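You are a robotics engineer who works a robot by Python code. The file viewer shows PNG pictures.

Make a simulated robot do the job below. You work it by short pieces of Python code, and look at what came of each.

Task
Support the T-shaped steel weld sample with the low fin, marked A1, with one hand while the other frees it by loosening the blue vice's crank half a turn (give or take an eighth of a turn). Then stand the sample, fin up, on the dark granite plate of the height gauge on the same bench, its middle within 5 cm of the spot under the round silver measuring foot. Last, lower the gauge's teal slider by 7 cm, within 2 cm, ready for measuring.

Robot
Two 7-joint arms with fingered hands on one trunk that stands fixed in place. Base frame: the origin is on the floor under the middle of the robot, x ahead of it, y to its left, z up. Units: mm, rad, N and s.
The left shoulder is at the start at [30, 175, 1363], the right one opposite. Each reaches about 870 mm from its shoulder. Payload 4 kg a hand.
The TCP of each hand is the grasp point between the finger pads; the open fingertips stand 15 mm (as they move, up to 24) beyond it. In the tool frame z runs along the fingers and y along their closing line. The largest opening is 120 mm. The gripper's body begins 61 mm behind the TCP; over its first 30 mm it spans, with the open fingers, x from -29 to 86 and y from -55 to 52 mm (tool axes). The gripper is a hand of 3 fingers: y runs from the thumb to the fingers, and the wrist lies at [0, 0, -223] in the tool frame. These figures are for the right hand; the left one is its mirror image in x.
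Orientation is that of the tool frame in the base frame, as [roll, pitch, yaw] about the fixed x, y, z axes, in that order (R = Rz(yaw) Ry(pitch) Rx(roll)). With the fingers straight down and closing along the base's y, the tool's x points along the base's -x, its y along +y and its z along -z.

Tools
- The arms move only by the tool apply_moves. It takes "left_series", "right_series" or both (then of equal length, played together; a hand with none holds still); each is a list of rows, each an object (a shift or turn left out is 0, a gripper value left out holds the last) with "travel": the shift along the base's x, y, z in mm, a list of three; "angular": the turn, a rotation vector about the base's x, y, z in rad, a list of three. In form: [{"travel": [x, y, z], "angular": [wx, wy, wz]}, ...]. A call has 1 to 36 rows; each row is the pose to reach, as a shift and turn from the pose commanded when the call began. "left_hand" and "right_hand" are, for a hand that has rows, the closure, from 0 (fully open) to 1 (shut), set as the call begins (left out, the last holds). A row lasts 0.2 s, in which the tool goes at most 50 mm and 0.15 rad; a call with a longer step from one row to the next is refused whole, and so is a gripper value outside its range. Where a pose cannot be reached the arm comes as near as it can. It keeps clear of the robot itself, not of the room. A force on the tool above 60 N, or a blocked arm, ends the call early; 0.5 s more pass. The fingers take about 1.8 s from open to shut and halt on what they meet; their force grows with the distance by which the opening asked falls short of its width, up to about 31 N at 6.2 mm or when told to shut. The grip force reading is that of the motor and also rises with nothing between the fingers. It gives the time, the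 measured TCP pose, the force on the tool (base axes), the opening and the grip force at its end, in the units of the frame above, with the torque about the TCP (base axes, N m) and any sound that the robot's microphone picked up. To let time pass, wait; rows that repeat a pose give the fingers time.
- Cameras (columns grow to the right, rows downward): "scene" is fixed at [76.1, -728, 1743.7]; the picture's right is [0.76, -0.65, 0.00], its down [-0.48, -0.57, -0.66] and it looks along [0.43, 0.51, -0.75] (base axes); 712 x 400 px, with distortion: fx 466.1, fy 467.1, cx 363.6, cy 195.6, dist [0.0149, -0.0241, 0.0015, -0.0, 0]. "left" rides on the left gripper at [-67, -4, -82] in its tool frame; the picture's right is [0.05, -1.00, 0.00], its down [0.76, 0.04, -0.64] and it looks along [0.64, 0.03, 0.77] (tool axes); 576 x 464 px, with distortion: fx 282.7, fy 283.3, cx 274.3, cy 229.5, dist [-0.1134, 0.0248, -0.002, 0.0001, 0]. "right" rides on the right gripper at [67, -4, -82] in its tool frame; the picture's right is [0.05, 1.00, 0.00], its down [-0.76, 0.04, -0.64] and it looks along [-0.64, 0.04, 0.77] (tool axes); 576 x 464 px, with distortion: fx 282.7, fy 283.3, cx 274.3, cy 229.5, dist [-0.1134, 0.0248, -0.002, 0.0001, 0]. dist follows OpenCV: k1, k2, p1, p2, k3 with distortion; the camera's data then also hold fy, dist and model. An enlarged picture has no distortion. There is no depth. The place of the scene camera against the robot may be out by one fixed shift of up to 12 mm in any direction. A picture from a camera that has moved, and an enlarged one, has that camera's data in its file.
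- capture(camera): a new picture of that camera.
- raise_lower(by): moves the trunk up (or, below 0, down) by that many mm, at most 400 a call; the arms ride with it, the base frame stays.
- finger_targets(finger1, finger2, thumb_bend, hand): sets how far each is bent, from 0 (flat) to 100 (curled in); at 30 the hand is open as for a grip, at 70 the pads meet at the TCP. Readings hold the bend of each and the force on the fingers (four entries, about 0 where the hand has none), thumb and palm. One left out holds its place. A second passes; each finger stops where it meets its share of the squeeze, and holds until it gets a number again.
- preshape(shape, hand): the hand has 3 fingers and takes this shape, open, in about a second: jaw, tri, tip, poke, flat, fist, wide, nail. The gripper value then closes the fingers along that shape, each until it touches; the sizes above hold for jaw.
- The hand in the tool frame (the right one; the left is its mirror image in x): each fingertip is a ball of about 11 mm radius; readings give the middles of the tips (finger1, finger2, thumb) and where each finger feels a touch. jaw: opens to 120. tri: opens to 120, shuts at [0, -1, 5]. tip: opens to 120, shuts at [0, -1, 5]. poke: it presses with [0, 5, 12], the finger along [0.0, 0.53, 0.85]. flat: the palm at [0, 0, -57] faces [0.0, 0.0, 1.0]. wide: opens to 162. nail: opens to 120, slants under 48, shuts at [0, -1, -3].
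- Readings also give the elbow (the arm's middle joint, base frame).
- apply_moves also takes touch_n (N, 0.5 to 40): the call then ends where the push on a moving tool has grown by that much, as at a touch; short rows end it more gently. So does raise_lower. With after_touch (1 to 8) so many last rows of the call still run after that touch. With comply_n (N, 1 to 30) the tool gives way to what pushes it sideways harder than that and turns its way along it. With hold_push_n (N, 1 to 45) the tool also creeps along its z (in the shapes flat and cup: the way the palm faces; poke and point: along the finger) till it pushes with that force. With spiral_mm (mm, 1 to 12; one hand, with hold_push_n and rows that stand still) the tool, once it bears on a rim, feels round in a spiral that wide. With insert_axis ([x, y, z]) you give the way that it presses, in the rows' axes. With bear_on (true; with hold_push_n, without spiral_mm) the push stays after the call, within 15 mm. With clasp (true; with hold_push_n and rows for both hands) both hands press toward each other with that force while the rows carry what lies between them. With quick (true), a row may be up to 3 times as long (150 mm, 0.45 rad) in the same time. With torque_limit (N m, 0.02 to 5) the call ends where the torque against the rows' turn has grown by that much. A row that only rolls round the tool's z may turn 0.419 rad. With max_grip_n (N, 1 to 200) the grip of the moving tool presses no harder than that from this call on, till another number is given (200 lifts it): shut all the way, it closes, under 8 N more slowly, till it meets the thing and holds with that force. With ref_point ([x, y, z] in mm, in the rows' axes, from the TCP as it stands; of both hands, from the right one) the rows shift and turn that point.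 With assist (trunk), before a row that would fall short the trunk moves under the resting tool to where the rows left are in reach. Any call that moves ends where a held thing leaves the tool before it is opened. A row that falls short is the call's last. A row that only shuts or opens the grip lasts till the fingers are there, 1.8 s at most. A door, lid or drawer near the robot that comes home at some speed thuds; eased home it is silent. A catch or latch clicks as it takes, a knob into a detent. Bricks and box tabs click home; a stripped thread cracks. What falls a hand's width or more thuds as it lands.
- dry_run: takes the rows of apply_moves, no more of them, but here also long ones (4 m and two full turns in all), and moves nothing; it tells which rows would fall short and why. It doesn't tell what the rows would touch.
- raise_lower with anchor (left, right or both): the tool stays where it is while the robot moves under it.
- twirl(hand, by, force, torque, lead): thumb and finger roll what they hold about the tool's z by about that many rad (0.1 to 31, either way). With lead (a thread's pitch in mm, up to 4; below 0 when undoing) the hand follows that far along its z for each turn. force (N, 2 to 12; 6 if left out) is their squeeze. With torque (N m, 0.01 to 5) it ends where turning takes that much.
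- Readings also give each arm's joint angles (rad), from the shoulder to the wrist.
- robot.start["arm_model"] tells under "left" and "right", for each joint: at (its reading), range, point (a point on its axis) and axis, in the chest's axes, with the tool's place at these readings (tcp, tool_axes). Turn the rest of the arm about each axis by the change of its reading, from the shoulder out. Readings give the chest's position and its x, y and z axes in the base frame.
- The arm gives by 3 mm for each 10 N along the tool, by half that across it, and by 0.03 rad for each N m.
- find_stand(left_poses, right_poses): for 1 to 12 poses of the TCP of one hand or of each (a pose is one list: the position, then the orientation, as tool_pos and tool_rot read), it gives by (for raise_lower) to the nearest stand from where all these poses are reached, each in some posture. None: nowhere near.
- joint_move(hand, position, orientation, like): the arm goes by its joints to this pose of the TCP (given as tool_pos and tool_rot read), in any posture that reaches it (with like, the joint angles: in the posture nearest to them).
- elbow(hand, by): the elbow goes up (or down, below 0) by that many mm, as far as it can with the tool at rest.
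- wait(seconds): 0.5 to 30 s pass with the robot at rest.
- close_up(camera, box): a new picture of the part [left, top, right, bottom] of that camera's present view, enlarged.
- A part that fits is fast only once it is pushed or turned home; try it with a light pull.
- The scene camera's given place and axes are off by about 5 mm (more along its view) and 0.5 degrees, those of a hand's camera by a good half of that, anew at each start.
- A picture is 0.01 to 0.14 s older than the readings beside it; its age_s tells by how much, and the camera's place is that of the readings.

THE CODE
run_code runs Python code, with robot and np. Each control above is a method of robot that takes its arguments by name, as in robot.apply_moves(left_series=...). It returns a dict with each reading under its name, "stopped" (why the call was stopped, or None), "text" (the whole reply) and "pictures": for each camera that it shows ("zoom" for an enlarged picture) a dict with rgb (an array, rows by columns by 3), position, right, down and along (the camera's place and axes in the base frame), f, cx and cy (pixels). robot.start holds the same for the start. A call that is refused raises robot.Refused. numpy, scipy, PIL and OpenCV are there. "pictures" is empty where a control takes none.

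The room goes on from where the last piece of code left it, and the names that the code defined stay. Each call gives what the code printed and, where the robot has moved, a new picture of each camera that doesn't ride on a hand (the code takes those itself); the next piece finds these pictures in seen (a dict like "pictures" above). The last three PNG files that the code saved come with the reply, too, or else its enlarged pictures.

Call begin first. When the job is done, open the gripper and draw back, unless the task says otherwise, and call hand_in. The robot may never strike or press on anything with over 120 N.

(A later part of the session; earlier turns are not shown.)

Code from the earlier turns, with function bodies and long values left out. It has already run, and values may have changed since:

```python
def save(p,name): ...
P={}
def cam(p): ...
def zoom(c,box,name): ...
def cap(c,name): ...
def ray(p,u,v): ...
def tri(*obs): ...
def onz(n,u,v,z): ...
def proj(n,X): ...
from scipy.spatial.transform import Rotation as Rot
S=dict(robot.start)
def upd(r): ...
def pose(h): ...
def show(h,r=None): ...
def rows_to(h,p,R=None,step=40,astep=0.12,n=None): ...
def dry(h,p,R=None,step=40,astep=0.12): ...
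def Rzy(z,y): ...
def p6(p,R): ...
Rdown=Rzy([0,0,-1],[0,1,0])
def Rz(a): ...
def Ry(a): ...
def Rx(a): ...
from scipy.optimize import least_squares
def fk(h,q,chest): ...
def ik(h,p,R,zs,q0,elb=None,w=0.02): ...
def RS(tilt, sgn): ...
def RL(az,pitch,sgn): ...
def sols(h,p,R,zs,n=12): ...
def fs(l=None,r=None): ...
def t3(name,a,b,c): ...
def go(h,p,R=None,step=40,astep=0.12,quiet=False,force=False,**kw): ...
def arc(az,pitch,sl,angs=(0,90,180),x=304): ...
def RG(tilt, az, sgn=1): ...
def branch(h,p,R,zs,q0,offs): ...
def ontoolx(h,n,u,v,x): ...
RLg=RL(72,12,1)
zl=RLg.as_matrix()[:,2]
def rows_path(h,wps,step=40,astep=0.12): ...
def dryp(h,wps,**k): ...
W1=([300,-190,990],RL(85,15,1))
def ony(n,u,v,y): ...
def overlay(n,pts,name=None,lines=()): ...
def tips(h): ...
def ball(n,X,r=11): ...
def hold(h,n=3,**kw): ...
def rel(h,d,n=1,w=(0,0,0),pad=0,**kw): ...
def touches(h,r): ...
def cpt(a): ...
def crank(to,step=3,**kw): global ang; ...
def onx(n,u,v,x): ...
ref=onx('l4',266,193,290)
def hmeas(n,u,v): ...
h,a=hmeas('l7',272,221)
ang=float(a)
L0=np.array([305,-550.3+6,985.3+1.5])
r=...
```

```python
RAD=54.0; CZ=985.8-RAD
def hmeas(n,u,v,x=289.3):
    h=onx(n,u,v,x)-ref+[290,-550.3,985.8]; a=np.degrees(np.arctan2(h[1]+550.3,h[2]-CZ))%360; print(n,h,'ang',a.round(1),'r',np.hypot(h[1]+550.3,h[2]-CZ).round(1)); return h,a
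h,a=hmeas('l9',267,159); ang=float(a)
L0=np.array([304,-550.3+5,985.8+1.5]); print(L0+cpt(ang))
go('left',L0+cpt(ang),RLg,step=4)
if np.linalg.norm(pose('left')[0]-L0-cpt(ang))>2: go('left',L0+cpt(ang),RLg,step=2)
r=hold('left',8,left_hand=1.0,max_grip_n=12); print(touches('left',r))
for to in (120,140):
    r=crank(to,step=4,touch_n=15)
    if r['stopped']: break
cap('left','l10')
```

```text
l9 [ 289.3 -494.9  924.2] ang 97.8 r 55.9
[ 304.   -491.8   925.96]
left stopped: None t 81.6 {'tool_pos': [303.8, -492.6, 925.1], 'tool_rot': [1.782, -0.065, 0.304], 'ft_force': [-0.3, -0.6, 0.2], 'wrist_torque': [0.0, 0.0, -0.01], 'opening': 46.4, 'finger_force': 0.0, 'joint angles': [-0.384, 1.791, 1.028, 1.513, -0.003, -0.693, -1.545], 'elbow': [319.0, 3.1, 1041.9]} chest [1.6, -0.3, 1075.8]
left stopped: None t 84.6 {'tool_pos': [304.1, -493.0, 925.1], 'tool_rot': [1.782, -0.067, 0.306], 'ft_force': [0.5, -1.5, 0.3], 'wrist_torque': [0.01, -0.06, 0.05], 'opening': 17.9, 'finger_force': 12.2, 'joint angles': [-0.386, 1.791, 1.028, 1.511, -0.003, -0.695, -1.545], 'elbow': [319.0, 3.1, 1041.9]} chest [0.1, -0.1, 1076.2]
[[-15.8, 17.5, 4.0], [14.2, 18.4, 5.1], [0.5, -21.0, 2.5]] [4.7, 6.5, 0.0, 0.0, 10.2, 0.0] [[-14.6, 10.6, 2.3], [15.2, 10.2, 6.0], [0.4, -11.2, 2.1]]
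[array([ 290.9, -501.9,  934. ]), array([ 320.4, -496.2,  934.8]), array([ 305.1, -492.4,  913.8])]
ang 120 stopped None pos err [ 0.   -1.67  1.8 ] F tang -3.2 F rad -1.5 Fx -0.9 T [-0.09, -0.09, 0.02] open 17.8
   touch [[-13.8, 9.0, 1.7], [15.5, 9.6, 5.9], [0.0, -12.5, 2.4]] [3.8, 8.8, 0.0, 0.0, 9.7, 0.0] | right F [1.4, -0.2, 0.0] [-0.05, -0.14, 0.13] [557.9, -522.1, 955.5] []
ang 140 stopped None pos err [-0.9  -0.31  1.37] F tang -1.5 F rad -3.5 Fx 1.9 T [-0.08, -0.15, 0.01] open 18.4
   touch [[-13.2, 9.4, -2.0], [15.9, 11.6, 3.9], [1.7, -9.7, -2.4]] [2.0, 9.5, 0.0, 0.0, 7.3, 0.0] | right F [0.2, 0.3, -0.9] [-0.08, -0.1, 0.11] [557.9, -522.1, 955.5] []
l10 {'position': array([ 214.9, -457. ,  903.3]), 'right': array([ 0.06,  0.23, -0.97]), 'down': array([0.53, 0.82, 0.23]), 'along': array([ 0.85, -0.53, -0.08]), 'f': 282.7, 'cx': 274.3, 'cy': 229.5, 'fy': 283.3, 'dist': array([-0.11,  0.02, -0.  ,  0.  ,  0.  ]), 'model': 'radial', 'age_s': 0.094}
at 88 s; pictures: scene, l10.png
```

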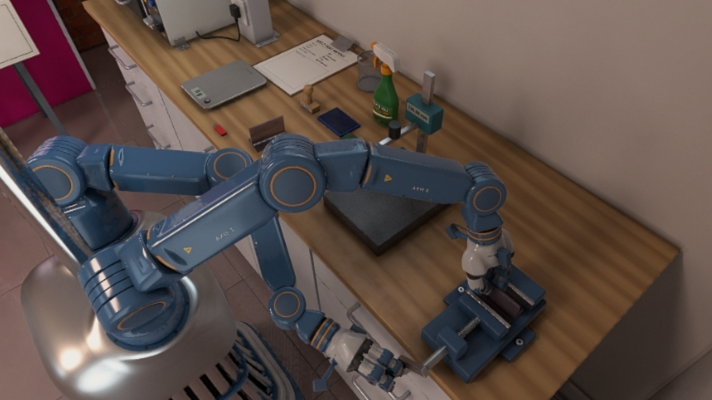

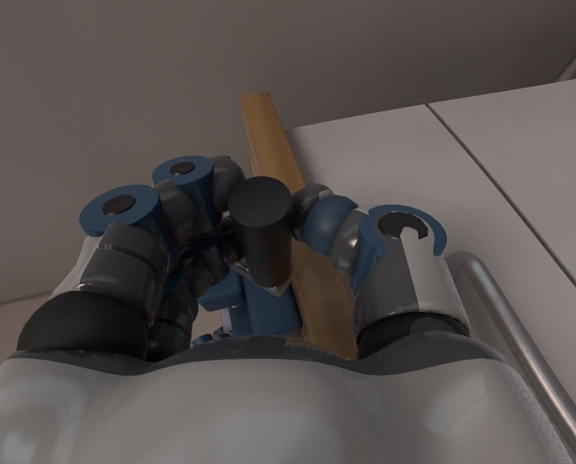

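```python
print('drawer pull corner',tri(('r1',313,35),('r2',240,141),('l1',508,194)))
h,a=hmeas('l10',260,201,288.7)
hold('left',6,left_hand=0.65)
cap('left','l11')
```

```text
drawer pull corner (array([ 359.9, -490.9,  790.2]), [3.8, 8.8, 6.0])
l10 [ 288.7 -511.5  894.1] ang 134.2 r 54.1
left stopped: None t 91.2 {'tool_pos': [303.4, -511.0, 893.1], 'tool_rot': [1.777, -0.071, 0.306], 'ft_force': [0.1, 0.3, 0.0], 'wrist_torque': [0.0, -0.03, -0.02], 'opening': 42.9, 'finger_force': 0.0, 'joint angles': [-0.445, 1.855, 0.991, 1.375, -0.105, -0.646, -1.449], 'elbow': [297.6, -15.7, 1026.7]} chest [-0.0, -0.0, 1076.5]
[[-15.9, 31.9, 4.4], [15.3, 32.5, 4.6], [0.2, -32.7, 3.9]] [0.1, 0.0, 0.0, 0.1, 0.2, 0.1] None
l11 {'position': array([ 215.6, -455.9,  902.5]), 'right': array([ 0.06,  0.23, -0.97]), 'down': array([0.53, 0.82, 0.23]), 'along': array([ 0.85, -0.53, -0.08]), 'f': 282.7, 'cx': 274.3, 'cy': 229.5, 'fy': 283.3, 'dist': array([-0.11,  0.02, -0.  ,  0.  ,  0.  ]), 'model': 'radial', 'age_s': 0.106}
at 91 s; pictures: scene, l11.png
```

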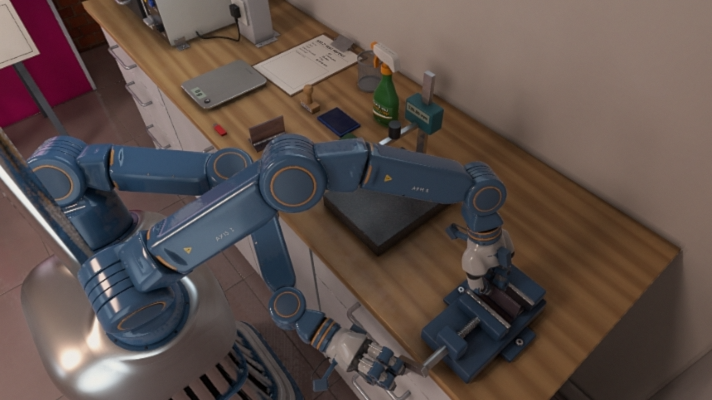

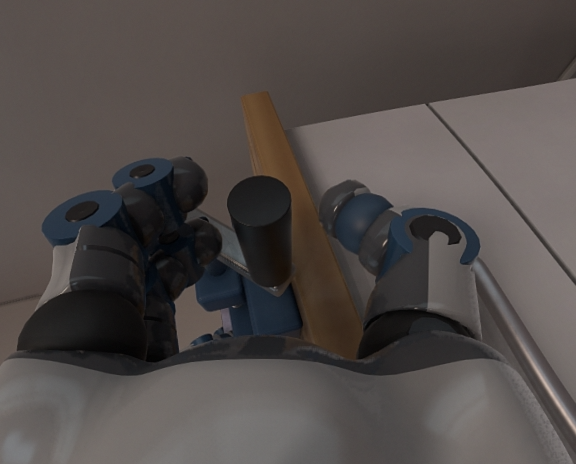

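```python
h,a=hmeas('l11',259,200,288.7); ang=float(a)
L0=np.array([302.5,-550.3+8,985.8+2.5]); print(L0+cpt(ang))
go('left',L0+cpt(ang),RLg,step=3)
if np.linalg.norm(pose('left')[0]-L0-cpt(ang))>2: go('left',L0+cpt(ang),RLg,step=2)
r=hold('left',8,left_hand=1.0,max_grip_n=12); print(touches('left',r))
for to in (158,182):
    r=crank(to,step=4,touch_n=15)
    if r['stopped']: break
cap('left','l12')
```

```text
l11 [ 288.7 -510.3  893.7] ang 133.6 r 55.2
[ 302.5  -503.2   897.06]
left stopped: None t 92.3 {'tool_pos': [302.5, -504.9, 895.3], 'tool_rot': [1.778, -0.057, 0.296], 'ft_force': [-0.7, -0.6, 0.4], 'wrist_torque': [-0.01, 0.01, 0.0], 'opening': 42.9, 'finger_force': 0.0, 'joint angles': [-0.419, 1.841, 0.984, 1.421, -0.101, -0.651, -1.443], 'elbow': [306.4, -11.0, 1026.9]} chest [-0.0, -0.0, 1076.5]
left stopped: None t 93.9 {'tool_pos': [304.0, -503.2, 895.6], 'tool_rot': [1.781, -0.067, 0.296], 'ft_force': [-0.9, 0.0, 0.6], 'wrist_torque': [-0.02, 0.06, 0.04], 'opening': 42.9, 'finger_force': 0.0, 'joint angles': [-0.422, 1.829, 0.979, 1.424, -0.087, -0.653, -1.449], 'elbow': [304.8, -6.7, 1030.7]} chest [-0.0, -0.0, 1076.5]
left stopped: None t 96.6 {'tool_pos': [304.3, -502.9, 896.0], 'tool_rot': [1.783, -0.068, 0.297], 'ft_force': [0.3, -0.6, 0.6], 'wrist_torque': [0.01, -0.07, 0.08], 'opening': 17.2, 'finger_force': 11.7, 'joint angles': [-0.422, 1.829, 0.979, 1.426, -0.087, -0.654, -1.449], 'elbow': [308.3, -6.6, 1037.0]} chest [-0.0, -0.1, 1076.5]
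[[-16.0, 19.5, 5.1], [15.6, 16.7, 4.8], [0.1, -19.9, 3.2]] [4.3, 6.7, 0.0, 0.0, 10.7, 0.1] [[-15.0, 10.0, 4.4], [13.6, 10.3, 9.0], [-0.1, -11.4, 3.9]]
[array([ 291.3, -513.6,  903.8]), array([ 320. , -509.6,  905.1]), array([ 305.4, -504. ,  884.1])]
ang 158 stopped None pos err [0.9  0.67 0.17] F tang -3.0 F rad 1.1 Fx 1.1 T [-0.08, -0.01, 0.07] open 16.0
   touch [[-15.5, 9.1, 3.9], [14.5, 8.2, 7.7], [-1.0, -12.1, 5.6]] [4.8, 5.3, 0.0, 0.1, 9.1, 0.0] | right F [2.2, -1.2, 0.2] [0.02, -0.14, -0.04] [558.1, -522.0, 955.7] []
ang 182 stopped None pos err [1.3  0.48 0.57] F tang -3.4 F rad -0.8 Fx 0.4 T [-0.03, 0.01, 0.05] open 15.8
   touch [[-16.0, 10.2, 5.7], [9.1, 9.9, 13.7], [-2.2, -8.6, 7.0]] [5.6, 1.8, 0.1, 0.0, 6.9, 0.1] | right F [2.4, -0.5, 0.4] [0.04, -0.13, 0.01] [558.0, -522.0, 955.8] []
l12 {'position': array([ 214.1, -487. ,  890.7]), 'right': array([ 0.05,  0.24, -0.97]), 'down': array([0.53, 0.81, 0.23]), 'along': array([ 0.84, -0.53, -0.09]), 'f': 282.7, 'cx': 274.3, 'cy': 229.5, 'fy': 283.3, 'dist': array([-0.11,  0.02, -0.  ,  0.  ,  0.  ]), 'model': 'radial', 'age_s': 0.115}
at 100 s; pictures: scene, l12.png
```

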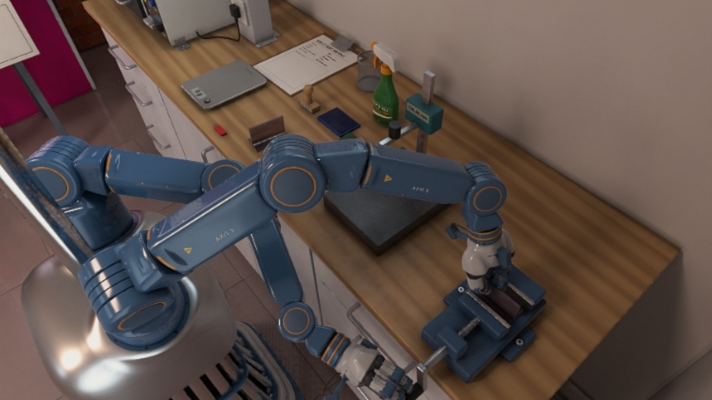

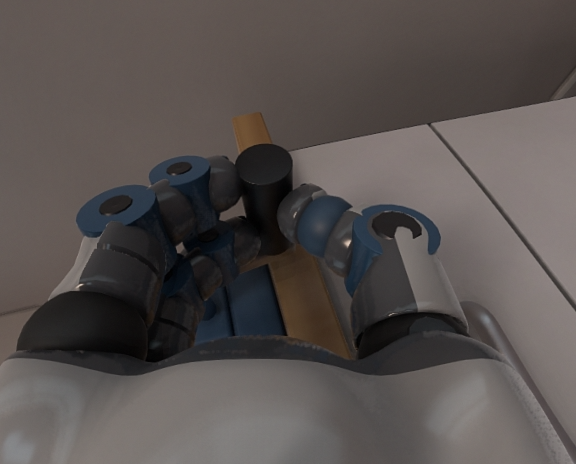

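```python
hmeas('l12',264,165,288)
hold('left',6,left_hand=0.6,max_grip_n=200)
go('left',pose('left')[0]-70*zl,RLg,step=15)
cap('left','l13')
zoom('scene',[385,250,555,395],'s_v2')
cap('right','r8')
```

```text
l12 [ 288.  -557.7  875.7] ang 187.5 r 56.6
left stopped: None t 102.5 {'tool_pos': [303.5, -544.7, 880.8], 'tool_rot': [1.786, -0.071, 0.3], 'ft_force': [0.0, -0.2, -0.1], 'wrist_torque': [-0.02, -0.01, 0.01], 'opening': 47.0, 'finger_force': 0.0, 'joint angles': [-0.579, 1.868, 0.941, 1.183, -0.11, -0.565, -1.33], 'elbow': [275.8, -49.7, 1032.9]} chest [1.6, -1.2, 1076.0]
[[-15.4, 33.3, 5.0], [15.4, 34.0, 4.6], [-0.3, -35.6, 2.6]] [0.1, 0.1, 0.0, 0.0, 0.0, 0.0] None
left stopped: None t 103.9 {'tool_pos': [282.9, -480.2, 894.6], 'tool_rot': [1.784, -0.063, 0.301], 'ft_force': [-0.1, 0.1, 0.3], 'wrist_torque': [0.01, 0.04, -0.06], 'opening': 47.0, 'finger_force': 0.0, 'joint angles': [-0.421, 1.752, 0.89, 1.576, -0.106, -0.768, -1.33], 'elbow': [313.8, -2.4, 1053.7]} chest [1.6, -1.1, 1076.0]
l13 {'position': array([ 193.3, -423.2,  905.8]), 'right': array([ 0.05,  0.23, -0.97]), 'down': array([0.54, 0.81, 0.22]), 'along': array([ 0.84, -0.53, -0.08]), 'f': 282.7, 'cx': 274.3, 'cy': 229.5, 'fy': 283.3, 'dist': array([-0.11,  0.02, -0.  ,  0.  ,  0.  ]), 'model': 'radial', 'age_s': 0.105}
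s_v2 {'position': array([  76.1, -728. , 1743.7]), 'right': array([ 0.76, -0.65,  0.  ]), 'down': array([-0.48, -0.57, -0.66]), 'along': array([ 0.43,  0.51, -0.75]), 'f': 1285.5, 'cx': 63.2, 'cy': -149.1, 'age_s': 0.121} (398, 712, 3)
r8 {'position': array([ 551.8, -431.3, 1009.8]), 'right': array([ 1.  ,  0.05, -0.01]), 'down': array([ 0.04, -0.51,  0.86]), 'along': array([ 0.04, -0.86, -0.51]), 'f': 282.7, 'cx': 274.3, 'cy': 229.5, 'fy': 283.3, 'dist': array([-0.11,  0.02, -0.  ,  0.  ,  0.  ]), 'model': 'radial', 'age_s': 0.109}
at 104 s; pictures: scene, l13.png, s_v2.png, r8.png
```

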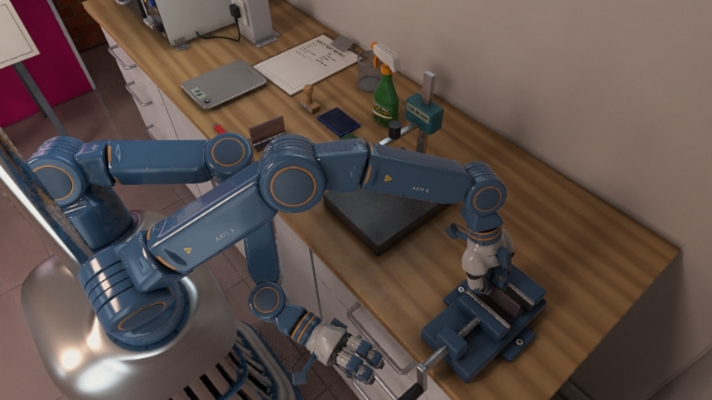

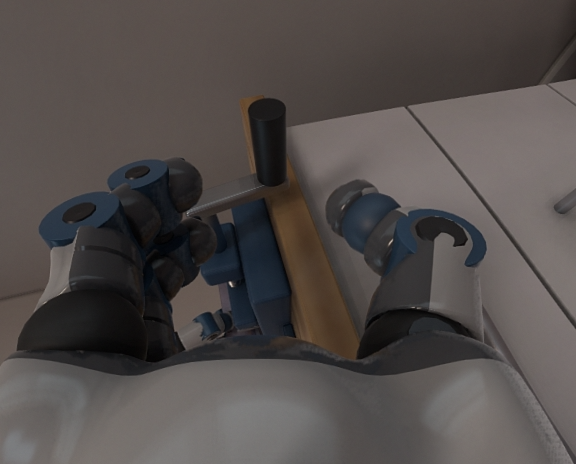

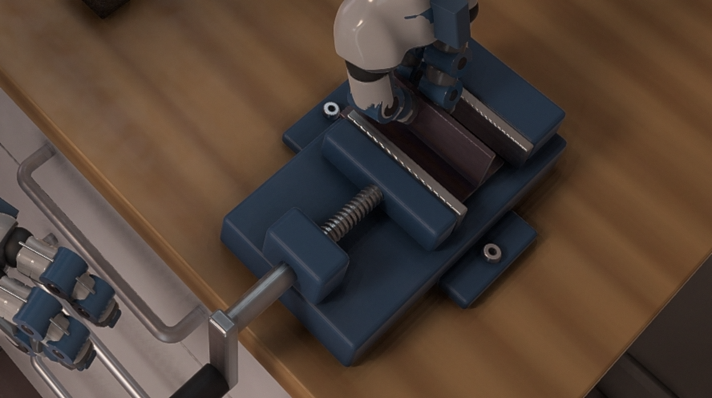

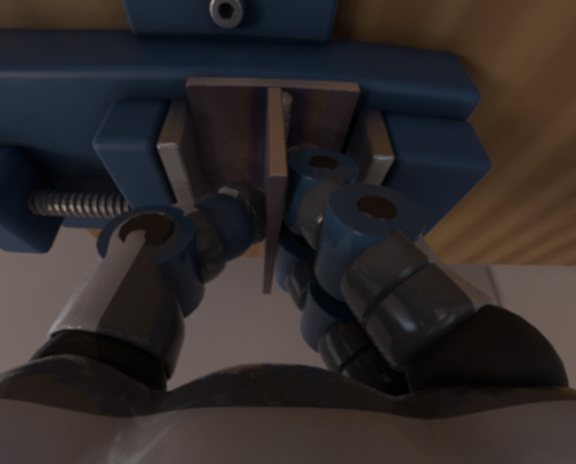

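```python
hmeas('l13',267,110,288)
r=hold('right',2); print(S['right_bend'],tips('right'),touches('right',r))
r=rel('right',[0.5,0,6],n=4,pad=2,touch_n=12)
cap('right','r9')
```

```text
l13 [ 288.  -556.7  877.5] ang 186.7 r 54.7
right stopped: None t 104.3 {'tool_pos': [557.8, -522.1, 955.8], 'tool_rot': [3.137, 0.333, 1.57], 'ft_force': [0.2, 0.4, -0.1], 'wrist_torque': [-0.09, -0.15, 0.0], 'opening': 0.7, 'finger_force': 30.8, 'joint angles': [0.056, 0.916, -0.815, 0.976, 0.038, 1.052, -0.522], 'elbow': [306.1, -274.9, 1230.2]} chest [1.6, -1.2, 1076.0]
[[14.7, 9.0, 7.1], [-14.9, 9.0, 8.2], [0.0, -12.1, 2.9]] [16.7, 15.3, 0.0, 0.0, 30.8, 0.0] [[15.3, 2.3, 7.2], [-15.2, 1.6, 7.0], [-0.2, -2.8, 3.4]]
[65.0, 63.0, 69.0] [array([ 566.84, -510.52,  944.32]), array([ 566.82, -538.86,  952.96]), array([ 545.71, -523.06,  953.01])] [array([ 560.1, -510. ,  944. ]), array([ 559.4, -538.8,  954.2]), array([ 555. , -523.4,  952.6])]
right stopped: None t 105.7 {'tool_pos': [557.5, -522.5, 959.3], 'tool_rot': [3.137, 0.327, 1.571], 'ft_force': [3.6, -0.3, -4.4], 'wrist_torque': [0.1, -0.12, -0.03], 'opening': 1.1, 'finger_force': 30.7, 'joint angles': [0.059, 0.913, -0.813, 0.962, 0.04, 1.068, -0.524], 'elbow': [304.7, -280.8, 1235.7]} chest [1.1, -1.7, 1075.9]
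[[14.7, 9.0, 7.1], [-15.2, 9.7, 7.6], [0.0, -11.2, 2.3]] [17.5, 14.0, 0.0, 0.1, 28.4, 0.0] [[14.8, 1.2, 6.8], [-15.1, 2.8, 6.5], [-0.4, -2.8, 3.1]]
r9 {'position': array([ 552.6, -433.7, 1014.5]), 'right': array([ 1.  ,  0.05, -0.01]), 'down': array([ 0.04, -0.52,  0.86]), 'along': array([ 0.04, -0.86, -0.52]), 'f': 282.7, 'cx': 274.3, 'cy': 229.5, 'fy': 283.3, 'dist': array([-0.11,  0.02, -0.  ,  0.  ,  0.  ]), 'model': 'radial', 'age_s': 0.096}
at 106 s; pictures: scene, r9.png
```

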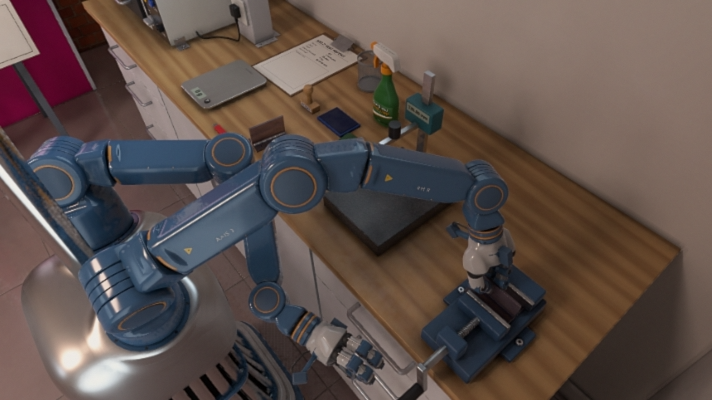

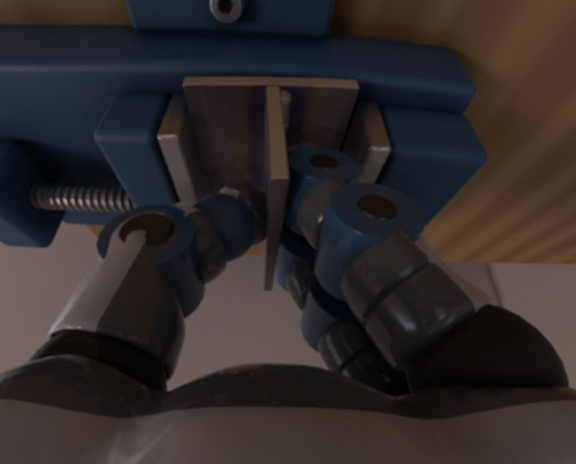

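```python
r=rel('right',[1.5,0,14],n=5,pad=1,touch_n=10)
if not r['stopped']: r=rel('right',[0,0,45],n=9,pad=2,touch_n=10)
cap('right','r10'); zoom('scene',[420,200,580,360],'s_v3')
```

```text
right stopped: None t 107.2 {'tool_pos': [558.1, -521.3, 973.4], 'tool_rot': [3.137, 0.329, 1.571], 'ft_force': [3.2, -0.5, -3.9], 'wrist_torque': [0.08, -0.11, -0.01], 'opening': 1.4, 'finger_force': 30.9, 'joint angles': [0.056, 0.899, -0.815, 0.935, 0.033, 1.105, -0.527], 'elbow': [304.7, -277.6, 1237.2]} chest [1.1, -1.6, 1075.9]
[[16.3, 9.2, 6.8], [-15.2, 9.7, 7.6], [0.0, -11.2, 2.3]] [17.5, 14.5, 0.1, 0.0, 28.7, 0.1] [[15.3, 2.7, 7.5], [-15.0, 2.7, 6.5], [0.0, -1.8, 3.2]]
right stopped: None t 109.8 {'tool_pos': [557.0, -521.3, 1020.0], 'tool_rot': [-3.141, 0.33, 1.572], 'ft_force': [0.3, 0.9, -4.6], 'wrist_torque': [0.07, -0.02, -0.02], 'opening': 1.2, 'finger_force': 31.2, 'joint angles': [0.059, 0.869, -0.813, 0.833, 0.019, 1.232, -0.541], 'elbow': [298.0, -282.7, 1244.7]} chest [0.8, -1.7, 1075.9]
[[16.3, 9.2, 6.8], [-14.2, 11.6, 8.2], [0.1, -9.8, 1.7]] [16.2, 15.7, 0.0, 0.0, 31.1, 0.1] [[14.4, 1.7, 5.6], [-14.6, 4.1, 4.6], [0.5, -2.4, 2.8]]
r10 {'position': array([ 552.9, -433.7, 1075.2]), 'right': array([ 1.  ,  0.05, -0.02]), 'down': array([ 0.04, -0.52,  0.86]), 'along': array([ 0.04, -0.86, -0.52]), 'f': 282.7, 'cx': 274.3, 'cy': 229.5, 'fy': 283.3, 'dist': array([-0.11,  0.02, -0.  ,  0.  ,  0.  ]), 'model': 'radial', 'age_s': 0.103}
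s_v3 {'position': array([  76.1, -728. , 1743.7]), 'right': array([ 0.76, -0.65,  0.  ]), 'down': array([-0.48, -0.57, -0.66]), 'along': array([ 0.43,  0.51, -0.75]), 'f': 1163.3, 'cx': 16.3, 'cy': -10.6, 'age_s': 0.115} (398, 712, 3)
at 110 s; pictures: scene, r10.png, s_v3.png
```

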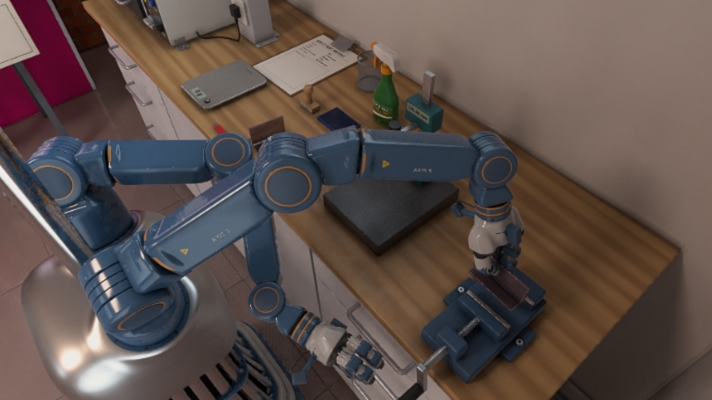

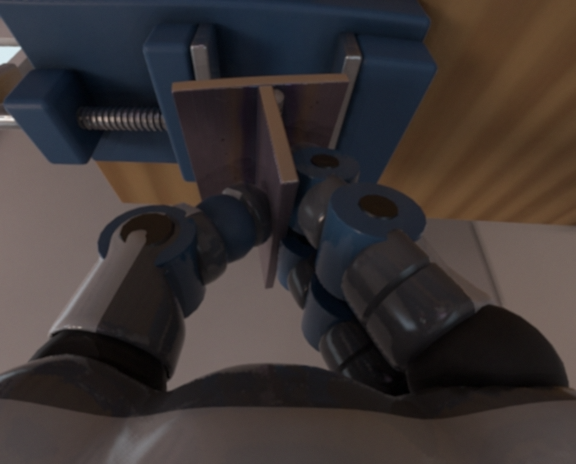

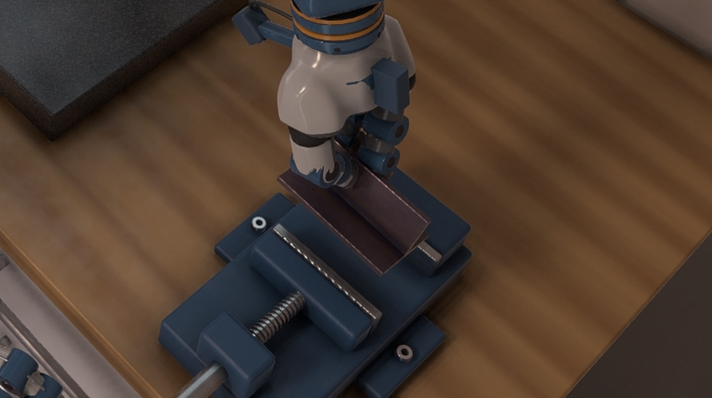

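```python
wps=[([275,-430,960],RLg),W1,([290,-40,1090],Rz(-175)*Rdown)]
if dryp('left',wps):
    r=upd(robot.apply_moves(left_series=rows_path('left',wps))); show('left')
    go('left',[290,110,1110],Rz(-200)*Rdown)
r=hold('right',1)
cap('right','r11')
```

```text
21 every row is in reach
left fingertips at the last pose, as now bent (base frame): [[277.0, -73.0, 1085.0], [307.0, -71.0, 1085.0], [286.0, -2.0, 1087.0]]
left stopped: None t 115.2 {'tool_pos': [288.7, -38.8, 1090.0], 'tool_rot': [3.134, 0.002, 0.087], 'ft_force': [0.0, 0.0, -0.6], 'wrist_torque': [0.03, 0.0, 0.0], 'opening': 47.8, 'finger_force': 0.1, 'joint angles': [-0.506, 0.267, 0.37, 1.991, -0.337, 1.192, -0.436], 'elbow': [129.2, 214.1, 1395.7]} chest [0.7, -1.6, 1076.2]
left stopped: None t 116.7 {'tool_pos': [291.5, 111.0, 1110.7], 'tool_rot': [-3.135, -0.004, -0.351], 'ft_force': [1.2, 0.0, -0.8], 'wrist_torque': [-0.01, -0.01, 0.0], 'opening': 47.8, 'finger_force': 0.0, 'joint angles': [-0.26, -0.075, 0.248, 2.14, -0.307, 1.26, -1.293], 'elbow': [34.0, 275.1, 1392.1]} chest [-0.5, -0.7, 1075.9]
right stopped: None t 117.4 {'tool_pos': [556.9, -521.3, 1020.2], 'tool_rot': [-3.141, 0.33, 1.572], 'ft_force': [0.4, 0.5, -4.3], 'wrist_torque': [0.08, -0.01, 0.02], 'opening': 1.5, 'finger_force': 30.8, 'joint angles': [0.058, 0.869, -0.813, 0.833, 0.019, 1.23, -0.541], 'elbow': [297.0, -282.7, 1244.2]} chest [-0.4, -0.8, 1075.9]
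[[15.2, 8.3, 7.9], [-15.0, 10.0, 8.7], [0.1, -9.8, 1.7]] [15.9, 17.1, 0.0, 0.1, 32.2, 0.0] [[15.1, 2.3, 5.6], [-15.7, 2.8, 3.7], [0.5, -1.9, 3.7]]
r11 {'position': array([ 552.8, -433.5, 1075.4]), 'right': array([ 1.  ,  0.05, -0.02]), 'down': array([ 0.04, -0.52,  0.86]), 'along': array([ 0.04, -0.86, -0.52]), 'f': 282.7, 'cx': 274.3, 'cy': 229.5, 'fy': 283.3, 'dist': array([-0.11,  0.02, -0.  ,  0.  ,  0.  ]), 'model': 'radial', 'age_s': 0.116}
at 117 s; pictures: scene, r11.png
```

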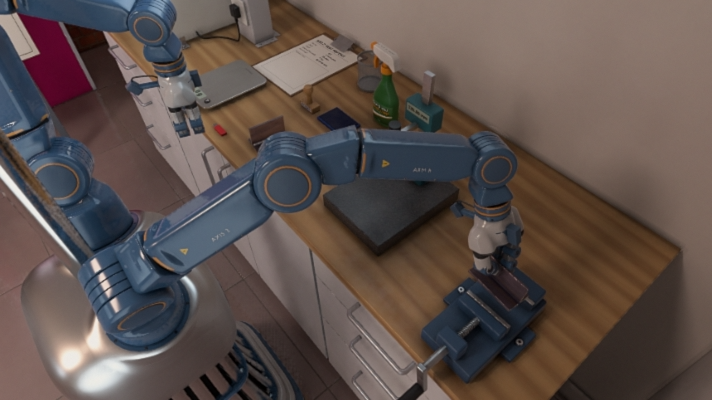

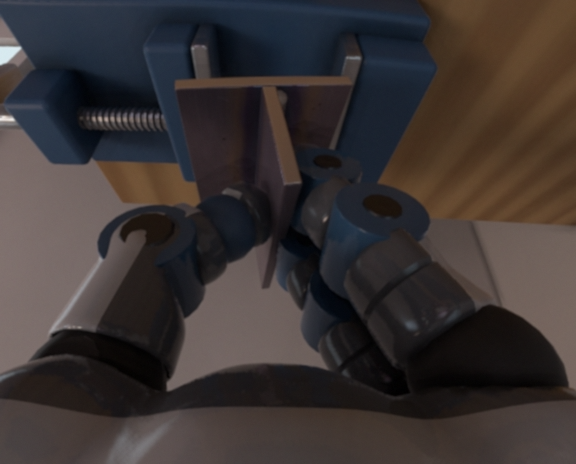

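```python
def fit_sample(n,obs,x0):
    # obs: list of (model point, (u,v)); sample frame: X across, Y along, Z up, origin bottom centre
    def f(x):
        R=Rot.from_rotvec(x[3:]); p=P[n]; e=[]
        for M,uv in obs:
            X=x[:3]+R.apply(M); o,d=ray(p,*uv); v=X-o; e+=list(np.cross(v/np.linalg.norm(v),d)*283)
        return e
    s=least_squares(f,x0); print('res px',np.abs(s.fun).max().round(2),'pos',s.x[:3].round(1),'rot deg',np.degrees(s.x[3:]).round(1)); return s.x
MP=dict(fl=[-30.5,50,5],fr=[30.5,50,5],tn=[0,50,46],tf=[0,-50,46],root=[0,50,5])
x7=fit_sample('r7',[(MP['fl'],(194,88)),(MP['fr'],(364,95)),(MP['tn'],(279.5,181.5)),(MP['tf'],(268.5,294)),(MP['root'],(279,91))],np.array([557,-541,913,0,0,0.]))
x11=fit_sample('r11',[(MP['fl'],(177,89)),(MP['fr'],(353,85)),(MP['tn'],(292,183)),(MP['tf'],(265,287)),(MP['root'],(270,87))],np.array([557,-541,980,0,0,0.]))
zoom('right',[150,60,400,300],'r11z')
def slines(x):
    R=Rot.from_rotvec(x[3:]); T=lambda L:[x[:3]+R.apply(p) for p in L]
    return [T([[-30.5,50,5],[30.5,50,5],[30.5,-50,5],[-30.5,-50,5],[-30.5,50,5]]),T([[0,50,5],[0,50,46],[0,-50,46],[0,-50,5],[0,50,5]])]
overlay('r11z',[],lines=slines(x11))
```

```text
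res px 0.99 pos [ 557.3 -540.6  912.4] rot deg [0.8 0.2 0.6]
res px 0.9 pos [ 549.2 -538.   977.5] rot deg [ 3.8 10.3 -2.5]
r11z {'position': array([ 552.8, -433.5, 1075.4]), 'right': array([ 1.  ,  0.05, -0.02]), 'down': array([ 0.04, -0.52,  0.86]), 'along': array([ 0.04, -0.86, -0.52]), 'f': 517.0, 'cx': 286.5, 'cy': 327.8, 'age_s': 0.116} (461, 576, 3)
at 117 s; pictures: r11z.png, r11z_o.png
```

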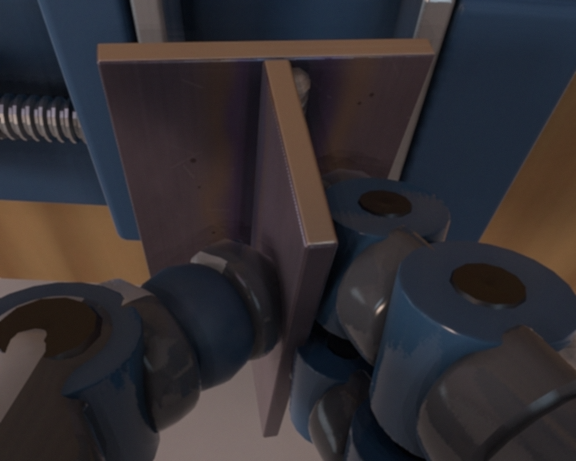

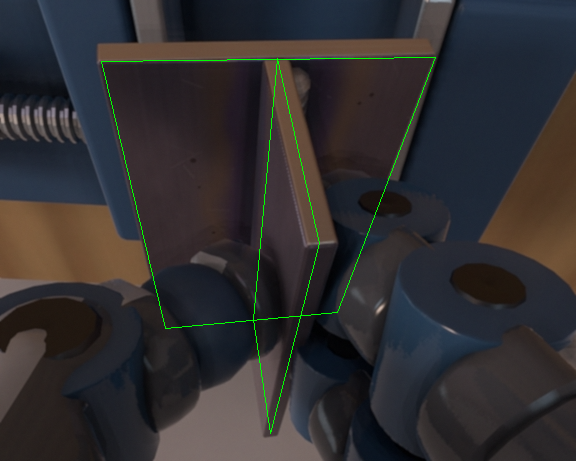

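```python
def set_inhand(x):
    global Rts,pts_
    p0,R0=pose('right'); Rs=Rot.from_rotvec(x[3:]-x7[3:]*np.array([1,1,1]))
    Rts=R0.inv()*Rs; pts_=R0.inv().apply(x[:3]+[0,0,1]-p0); print('in hand',pts_,Rts.as_euler('xyz',degrees=True))
def tool_for(ps,yaw):
    R=Rz(yaw)*Rts.inv(); return np.array(ps,float)-R.apply(pts_),R
set_inhand(x11)
print(tool_for([543,-198,915],90)[0],tool_for([543,-198,915],90)[1].as_matrix().T)
wps=[tool_for([520,-470,990],25),tool_for([470,-350,990],65),tool_for([450,-198,970],90)]
ok=dryp('right',wps+[tool_for([543,-198,925],90)],step=25,astep=0.08)
if ok:
    r=upd(robot.apply_moves(right_series=rows_path('right',wps,step=20,astep=0.07))); r=hold('right',1)
    cap('right','r12')
```

```text
in hand [-2.24 -7.73 44.85] [-157.95  -10.49   89.37]
[ 523.92 -198.54  956.38] [[-0.93  0.01 -0.37]
 [-0.06  0.98  0.17]
 [ 0.37  0.18 -0.91]]
27 every row is in reach
right fingertips at the last pose, as now bent (base frame): [[514.0, -188.0, 955.0], [542.0, -188.0, 966.0], [527.0, -208.0, 963.0]]
right stopped: None t 124.1 {'tool_pos': [431.9, -197.1, 1011.9], 'tool_rot': [2.95, 0.384, 3.122], 'ft_force': [0.0, 0.5, -4.7], 'wrist_torque': [-0.01, 0.05, -0.01], 'opening': 1.4, 'finger_force': 31.0, 'joint angles': [-0.34, 0.098, -0.398, 2.204, -0.185, 0.466, -1.557], 'elbow': [96.2, -280.4, 1387.2]} chest [-0.6, -0.6, 1075.9]
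[[15.8, 8.7, 6.5], [-15.0, 10.0, 8.7], [0.0, -10.6, 2.4]] [16.4, 15.7, 0.0, 0.1, 31.9, 0.1] [[15.1, 2.1, 5.6], [-14.9, 2.9, 4.4], [-0.2, -2.2, 4.0]]
r12 {'position': array([ 339.8, -215. , 1059.3]), 'right': array([-0.1 ,  0.98,  0.16]), 'down': array([ 0.47, -0.09,  0.88]), 'along': array([ 0.88,  0.16, -0.45]), 'f': 282.7, 'cx': 274.3, 'cy': 229.5, 'fy': 283.3, 'dist': array([-0.11,  0.02, -0.  ,  0.  ,  0.  ]), 'model': 'radial', 'age_s': 0.128}
at 124 s; pictures: scene, r12.png
```

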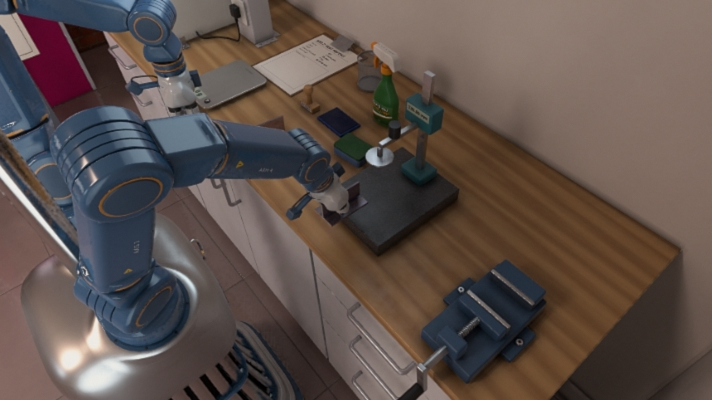

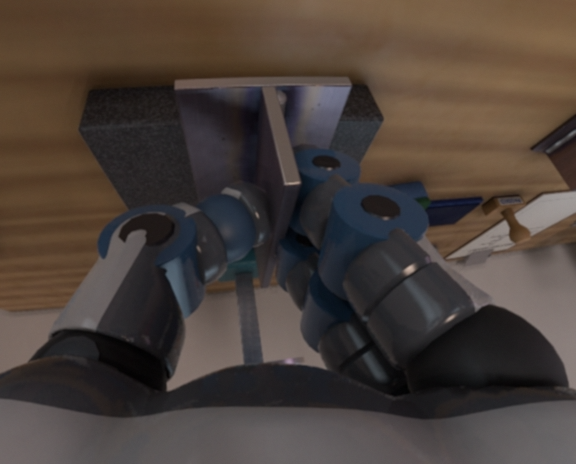

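```python
print('B2 top',onz('s_o',455,118,945),onz('s_o',265,192,945))
go('left',[490,50,1070],RS(38,-1),left_hand=0.0)
hold('left',3)
cap('left','l20')
c=proj('l20',[540,-198,1020]); print(c)
zoom('left',[int(c[0]-140),int(c[1]-115),int(c[0]+140),int(c[1]+115)],'l20z')
```

```text
B2 top [551.9 172.  945. ] [455.1 183.6 945. ]
left stopped: None t 127.0 {'tool_pos': [489.0, 48.3, 1070.0], 'tool_rot': [-3.14, -0.662, -1.576], 'ft_force': [-0.3, 0.1, 0.2], 'wrist_torque': [0.0, 0.0, 0.01], 'opening': 119.2, 'finger_force': 0.1, 'joint angles': [0.253, 0.485, 0.485, 1.648, 0.103, 1.004, -3.021], 'elbow': [212.1, 297.3, 1328.0]} chest [1.2, -0.5, 1075.8]
left stopped: None t 128.0 {'tool_pos': [488.9, 48.3, 1069.8], 'tool_rot': [-3.138, -0.662, -1.571], 'ft_force': [-0.1, 0.2, 1.1], 'wrist_torque': [0.02, -0.01, -0.02], 'opening': 119.1, 'finger_force': 0.1, 'joint angles': [0.251, 0.483, 0.483, 1.649, 0.105, 1.002, -3.019], 'elbow': [210.2, 299.3, 1331.5]} chest [1.5, -0.4, 1075.8]
[[-14.6, 69.8, 4.9], [15.2, 70.0, 4.9], [-0.2, -72.0, 2.8]] [0.0, 0.0, 0.1, 0.1, 0.0, 0.0] None
l20 {'position': array([ 491.2,  152. , 1094.3]), 'right': array([ 1.  , -0.04,  0.03]), 'down': array([-0.04, -0.21,  0.98]), 'along': array([-0.03, -0.98, -0.21]), 'f': 282.7, 'cx': 274.3, 'cy': 229.5, 'fy': 283.3, 'dist': array([-0.11,  0.02, -0.  ,  0.  ,  0.  ]), 'model': 'radial', 'age_s': 0.098}
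[322.7 227.6]
l20z {'position': array([ 491.2,  152. , 1094.3]), 'right': array([ 1.  , -0.04,  0.03]), 'down': array([-0.04, -0.21,  0.98]), 'along': array([-0.03, -0.98, -0.21]), 'f': 529.8, 'cx': 188.5, 'cy': 234.2, 'age_s': 0.098} (461, 576, 3)
at 128 s; pictures: scene, l20.png, l20z.png
```

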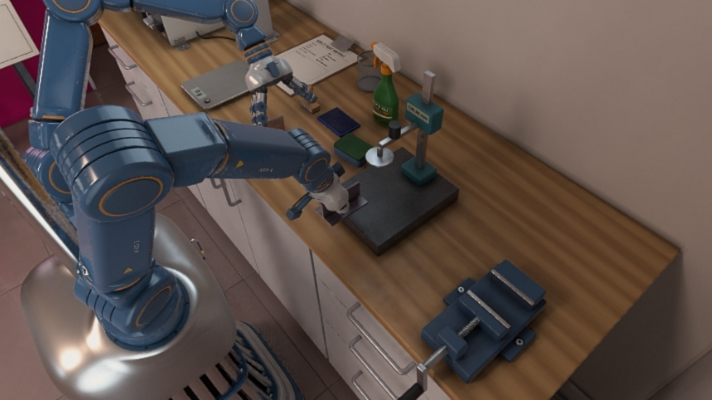

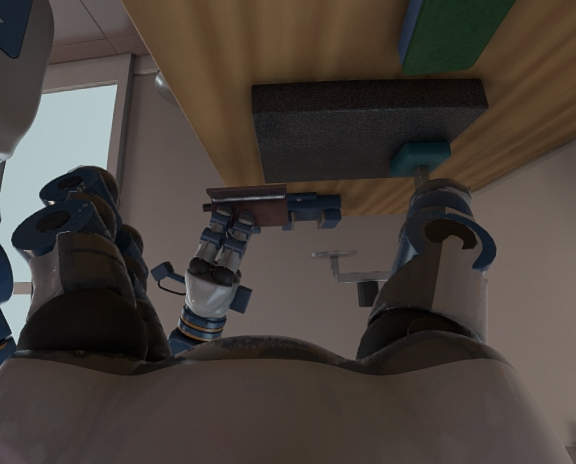

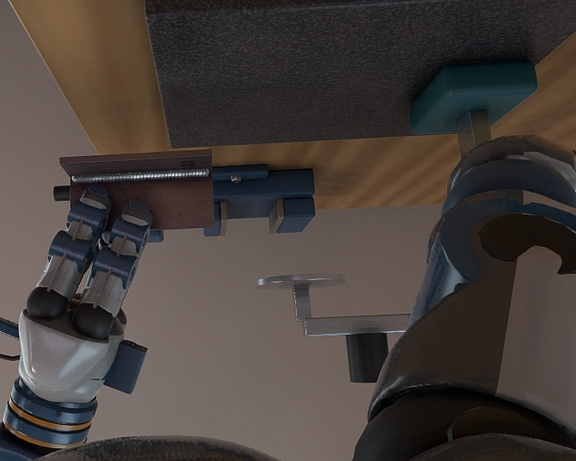

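```python
for nm,(u,v),y in [('box low out',(147,347),-205),('box low in',(122,340),-205),('box high out',(132,393),-210),('knuckle',(127,315),-205),('foot near edge',(257,282),-198),('foot far edge',(345,278),-198),('foot ctr',(301,280),-198),('arm end top',(304,335),-198),('knob top',(368,380),-198),('fin top far',(213,228),-198),('flange near',(61,157),-168),('flange far',(212,149),-168)]:
    print(nm,ony('l20z',u,v,y))
print('plate',ony('l20',251,113,-98),ony('l20',488,108,-98),ony('l20',263,181,-297))
print('foot',tri(('g1z',321,277),('g2z',333,247),('l20z',301,280)))
```

```text
box low out [ 448.4 -205.  1093.3]
box low in [ 431.8 -205.  1088.1]
box high out [ 437.3 -210.  1122.6]
knuckle [ 435.3 -205.  1071.8]
foot near edge [ 522.8 -198.  1053.9]
foot far edge [ 580.4 -198.  1053.6]
foot ctr [ 551.7 -198.  1053.7]
arm end top [ 550.8 -198.  1089.3]
knob top [ 588.6 -198.  1118.5]
fin top far [ 495.5 -198.  1016.2]
flange near [ 399.4 -168.   971.7]
flange far [ 496.8 -168.   971.2]
plate [462.9 -98.  919.5] [710.7 -98.  921.7] [ 459.  -297.   914.1]
foot (array([ 552.6, -200. , 1054.3]), [0.9, 0.7, 0.9])
at 128 s; pictures: none, as the robot has not moved
```

```python
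p,R=tool_for([465,-199,930],90); go('right',p,R,step=12)
p,R=tool_for([517,-199,926],90); go('right',p,R,step=5,touch_n=3)
cap('right','r13')
zoom('left',[182,112,462,342],'l21z')
```

```text
right stopped: None t 129.3 {'tool_pos': [447.0, -202.4, 970.0], 'tool_rot': [2.954, 0.387, 3.135], 'ft_force': [0.4, 0.3, -4.0], 'wrist_torque': [-0.02, 0.04, -0.01], 'opening': 0.8, 'finger_force': 31.0, 'joint angles': [-0.239, 0.218, -0.363, 2.206, -0.077, 0.337, -1.702], 'elbow': [137.7, -272.1, 1378.9]} chest [1.4, -0.4, 1075.8]
right stopped: None t 131.9 {'tool_pos': [497.9, -197.3, 968.0], 'tool_rot': [2.954, 0.385, 3.135], 'ft_force': [0.4, -0.6, -4.2], 'wrist_torque': [0.02, 0.07, 0.0], 'opening': 0.8, 'finger_force': 31.0, 'joint angles': [-0.229, 0.353, -0.354, 2.023, 0.028, 0.391, -1.773], 'elbow': [176.7, -257.0, 1366.2]} chest [1.6, -0.4, 1075.8]
r13 {'position': array([ 404.8, -216.4, 1016.2]), 'right': array([-0.11,  0.98,  0.15]), 'down': array([ 0.47, -0.08,  0.88]), 'along': array([ 0.88,  0.17, -0.45]), 'f': 282.7, 'cx': 274.3, 'cy': 229.5, 'fy': 283.3, 'dist': array([-0.11,  0.02, -0.  ,  0.  ,  0.  ]), 'model': 'radial', 'age_s': 0.108}
l21z {'position': array([ 490.3,  152.4, 1094. ]), 'right': array([ 1.  , -0.04,  0.03]), 'down': array([-0.04, -0.21,  0.98]), 'along': array([-0.04, -0.98, -0.21]), 'f': 529.8, 'cx': 188.5, 'cy': 234.2, 'age_s': 0.105} (461, 576, 3)
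at 132 s; pictures: scene, r13.png, l21z.png
```

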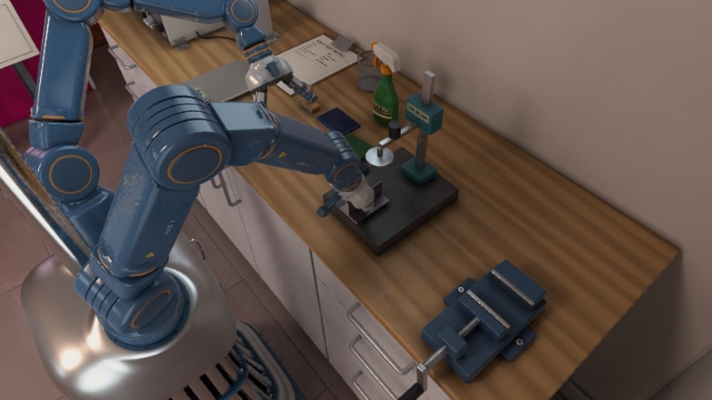

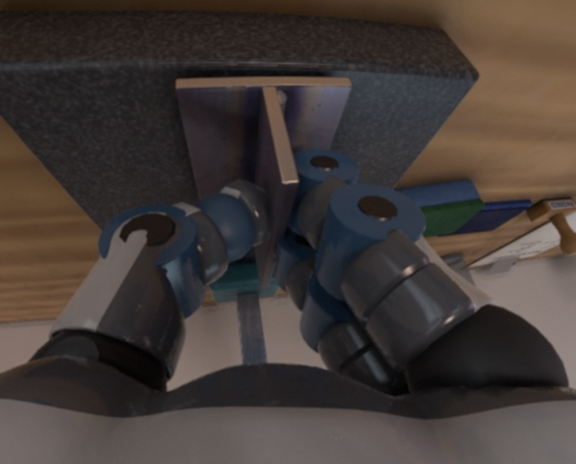

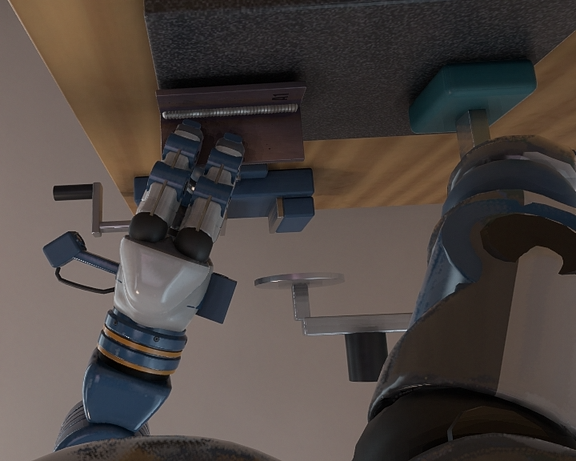

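```python
rel('right',[5,0,-4],n=3,touch_n=3)
r=rel('right',[0,0,-14],n=14,touch_n=4.5)
r=hold('right',3)
cap('right','r14')
zoom('left',[182,112,462,342],'l22z')
```

```text
right stopped: None t 132.9 {'tool_pos': [503.2, -197.7, 964.2], 'tool_rot': [2.954, 0.382, 3.132], 'ft_force': [0.7, -0.3, -3.7], 'wrist_torque': [0.02, 0.08, 0.01], 'opening': 0.8, 'finger_force': 30.8, 'joint angles': [-0.216, 0.372, -0.347, 2.005, 0.037, 0.393, -1.78], 'elbow': [181.6, -254.9, 1363.8]} chest [1.6, -0.4, 1075.8]
[[15.8, 8.7, 6.5], [-14.5, 9.5, 8.0], [0.0, -10.6, 2.4]] [16.6, 15.7, 0.0, 0.1, 32.3, 0.1] [[15.8, 2.4, 5.6], [-14.5, 3.0, 3.8], [0.5, -3.6, 4.0]]
right stopped: stopped in row 9 (right hand): the force on the tool changed by as much as was asked; the commanded pose now lies on the row's line, as far along as the tool got t 135.2 {'tool_pos': [501.6, -199.1, 959.0], 'tool_rot': [2.952, 0.386, 3.131], 'ft_force': [-0.5, -1.0, -1.6], 'wrist_torque': [0.06, 0.01, -0.07], 'opening': 0.7, 'finger_force': 30.8, 'joint angles': [-0.197, 0.379, -0.333, 2.012, 0.044, 0.375, -1.792], 'elbow': [183.1, -259.8, 1364.8]} chest [1.3, -0.4, 1075.8]
[[15.8, 8.7, 6.5], [-15.7, 8.6, 6.6], [0.0, -10.6, 2.4]] [18.1, 15.8, 0.0, 0.0, 34.6, 0.0] [[15.4, 1.9, 6.0], [-14.4, 2.3, 6.2], [-0.1, -2.8, 3.4]]
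right stopped: None t 135.9 {'tool_pos': [501.4, -198.6, 959.1], 'tool_rot': [2.952, 0.386, 3.131], 'ft_force': [-0.4, -1.4, -1.5], 'wrist_torque': [0.02, 0.01, -0.03], 'opening': 0.7, 'finger_force': 31.0, 'joint angles': [-0.201, 0.379, -0.335, 2.014, 0.042, 0.374, -1.791], 'elbow': [183.1, -259.8, 1364.8]} chest [1.4, -0.4, 1075.8]
[[15.8, 8.7, 6.5], [-15.7, 8.6, 6.6], [0.0, -10.6, 2.4]] [18.1, 15.4, 0.0, 0.0, 34.2, 0.0] [[14.3, 2.0, 6.1], [-15.1, 2.1, 6.3], [0.2, -2.6, 4.0]]
r14 {'position': array([ 408.2, -217.1, 1007.7]), 'right': array([-0.11,  0.98,  0.16]), 'down': array([ 0.47, -0.09,  0.88]), 'along': array([ 0.88,  0.17, -0.45]), 'f': 282.7, 'cx': 274.3, 'cy': 229.5, 'fy': 283.3, 'dist': array([-0.11,  0.02, -0.  ,  0.  ,  0.  ]), 'model': 'radial', 'age_s': 0.115}
l22z {'position': array([ 490.1,  152.3, 1094.1]), 'right': array([ 1.  , -0.04,  0.03]), 'down': array([-0.04, -0.21,  0.98]), 'along': array([-0.04, -0.98, -0.21]), 'f': 529.8, 'cx': 188.5, 'cy': 234.2, 'age_s': 0.112} (461, 576, 3)
at 136 s; pictures: scene, r14.png, l22z.png
```

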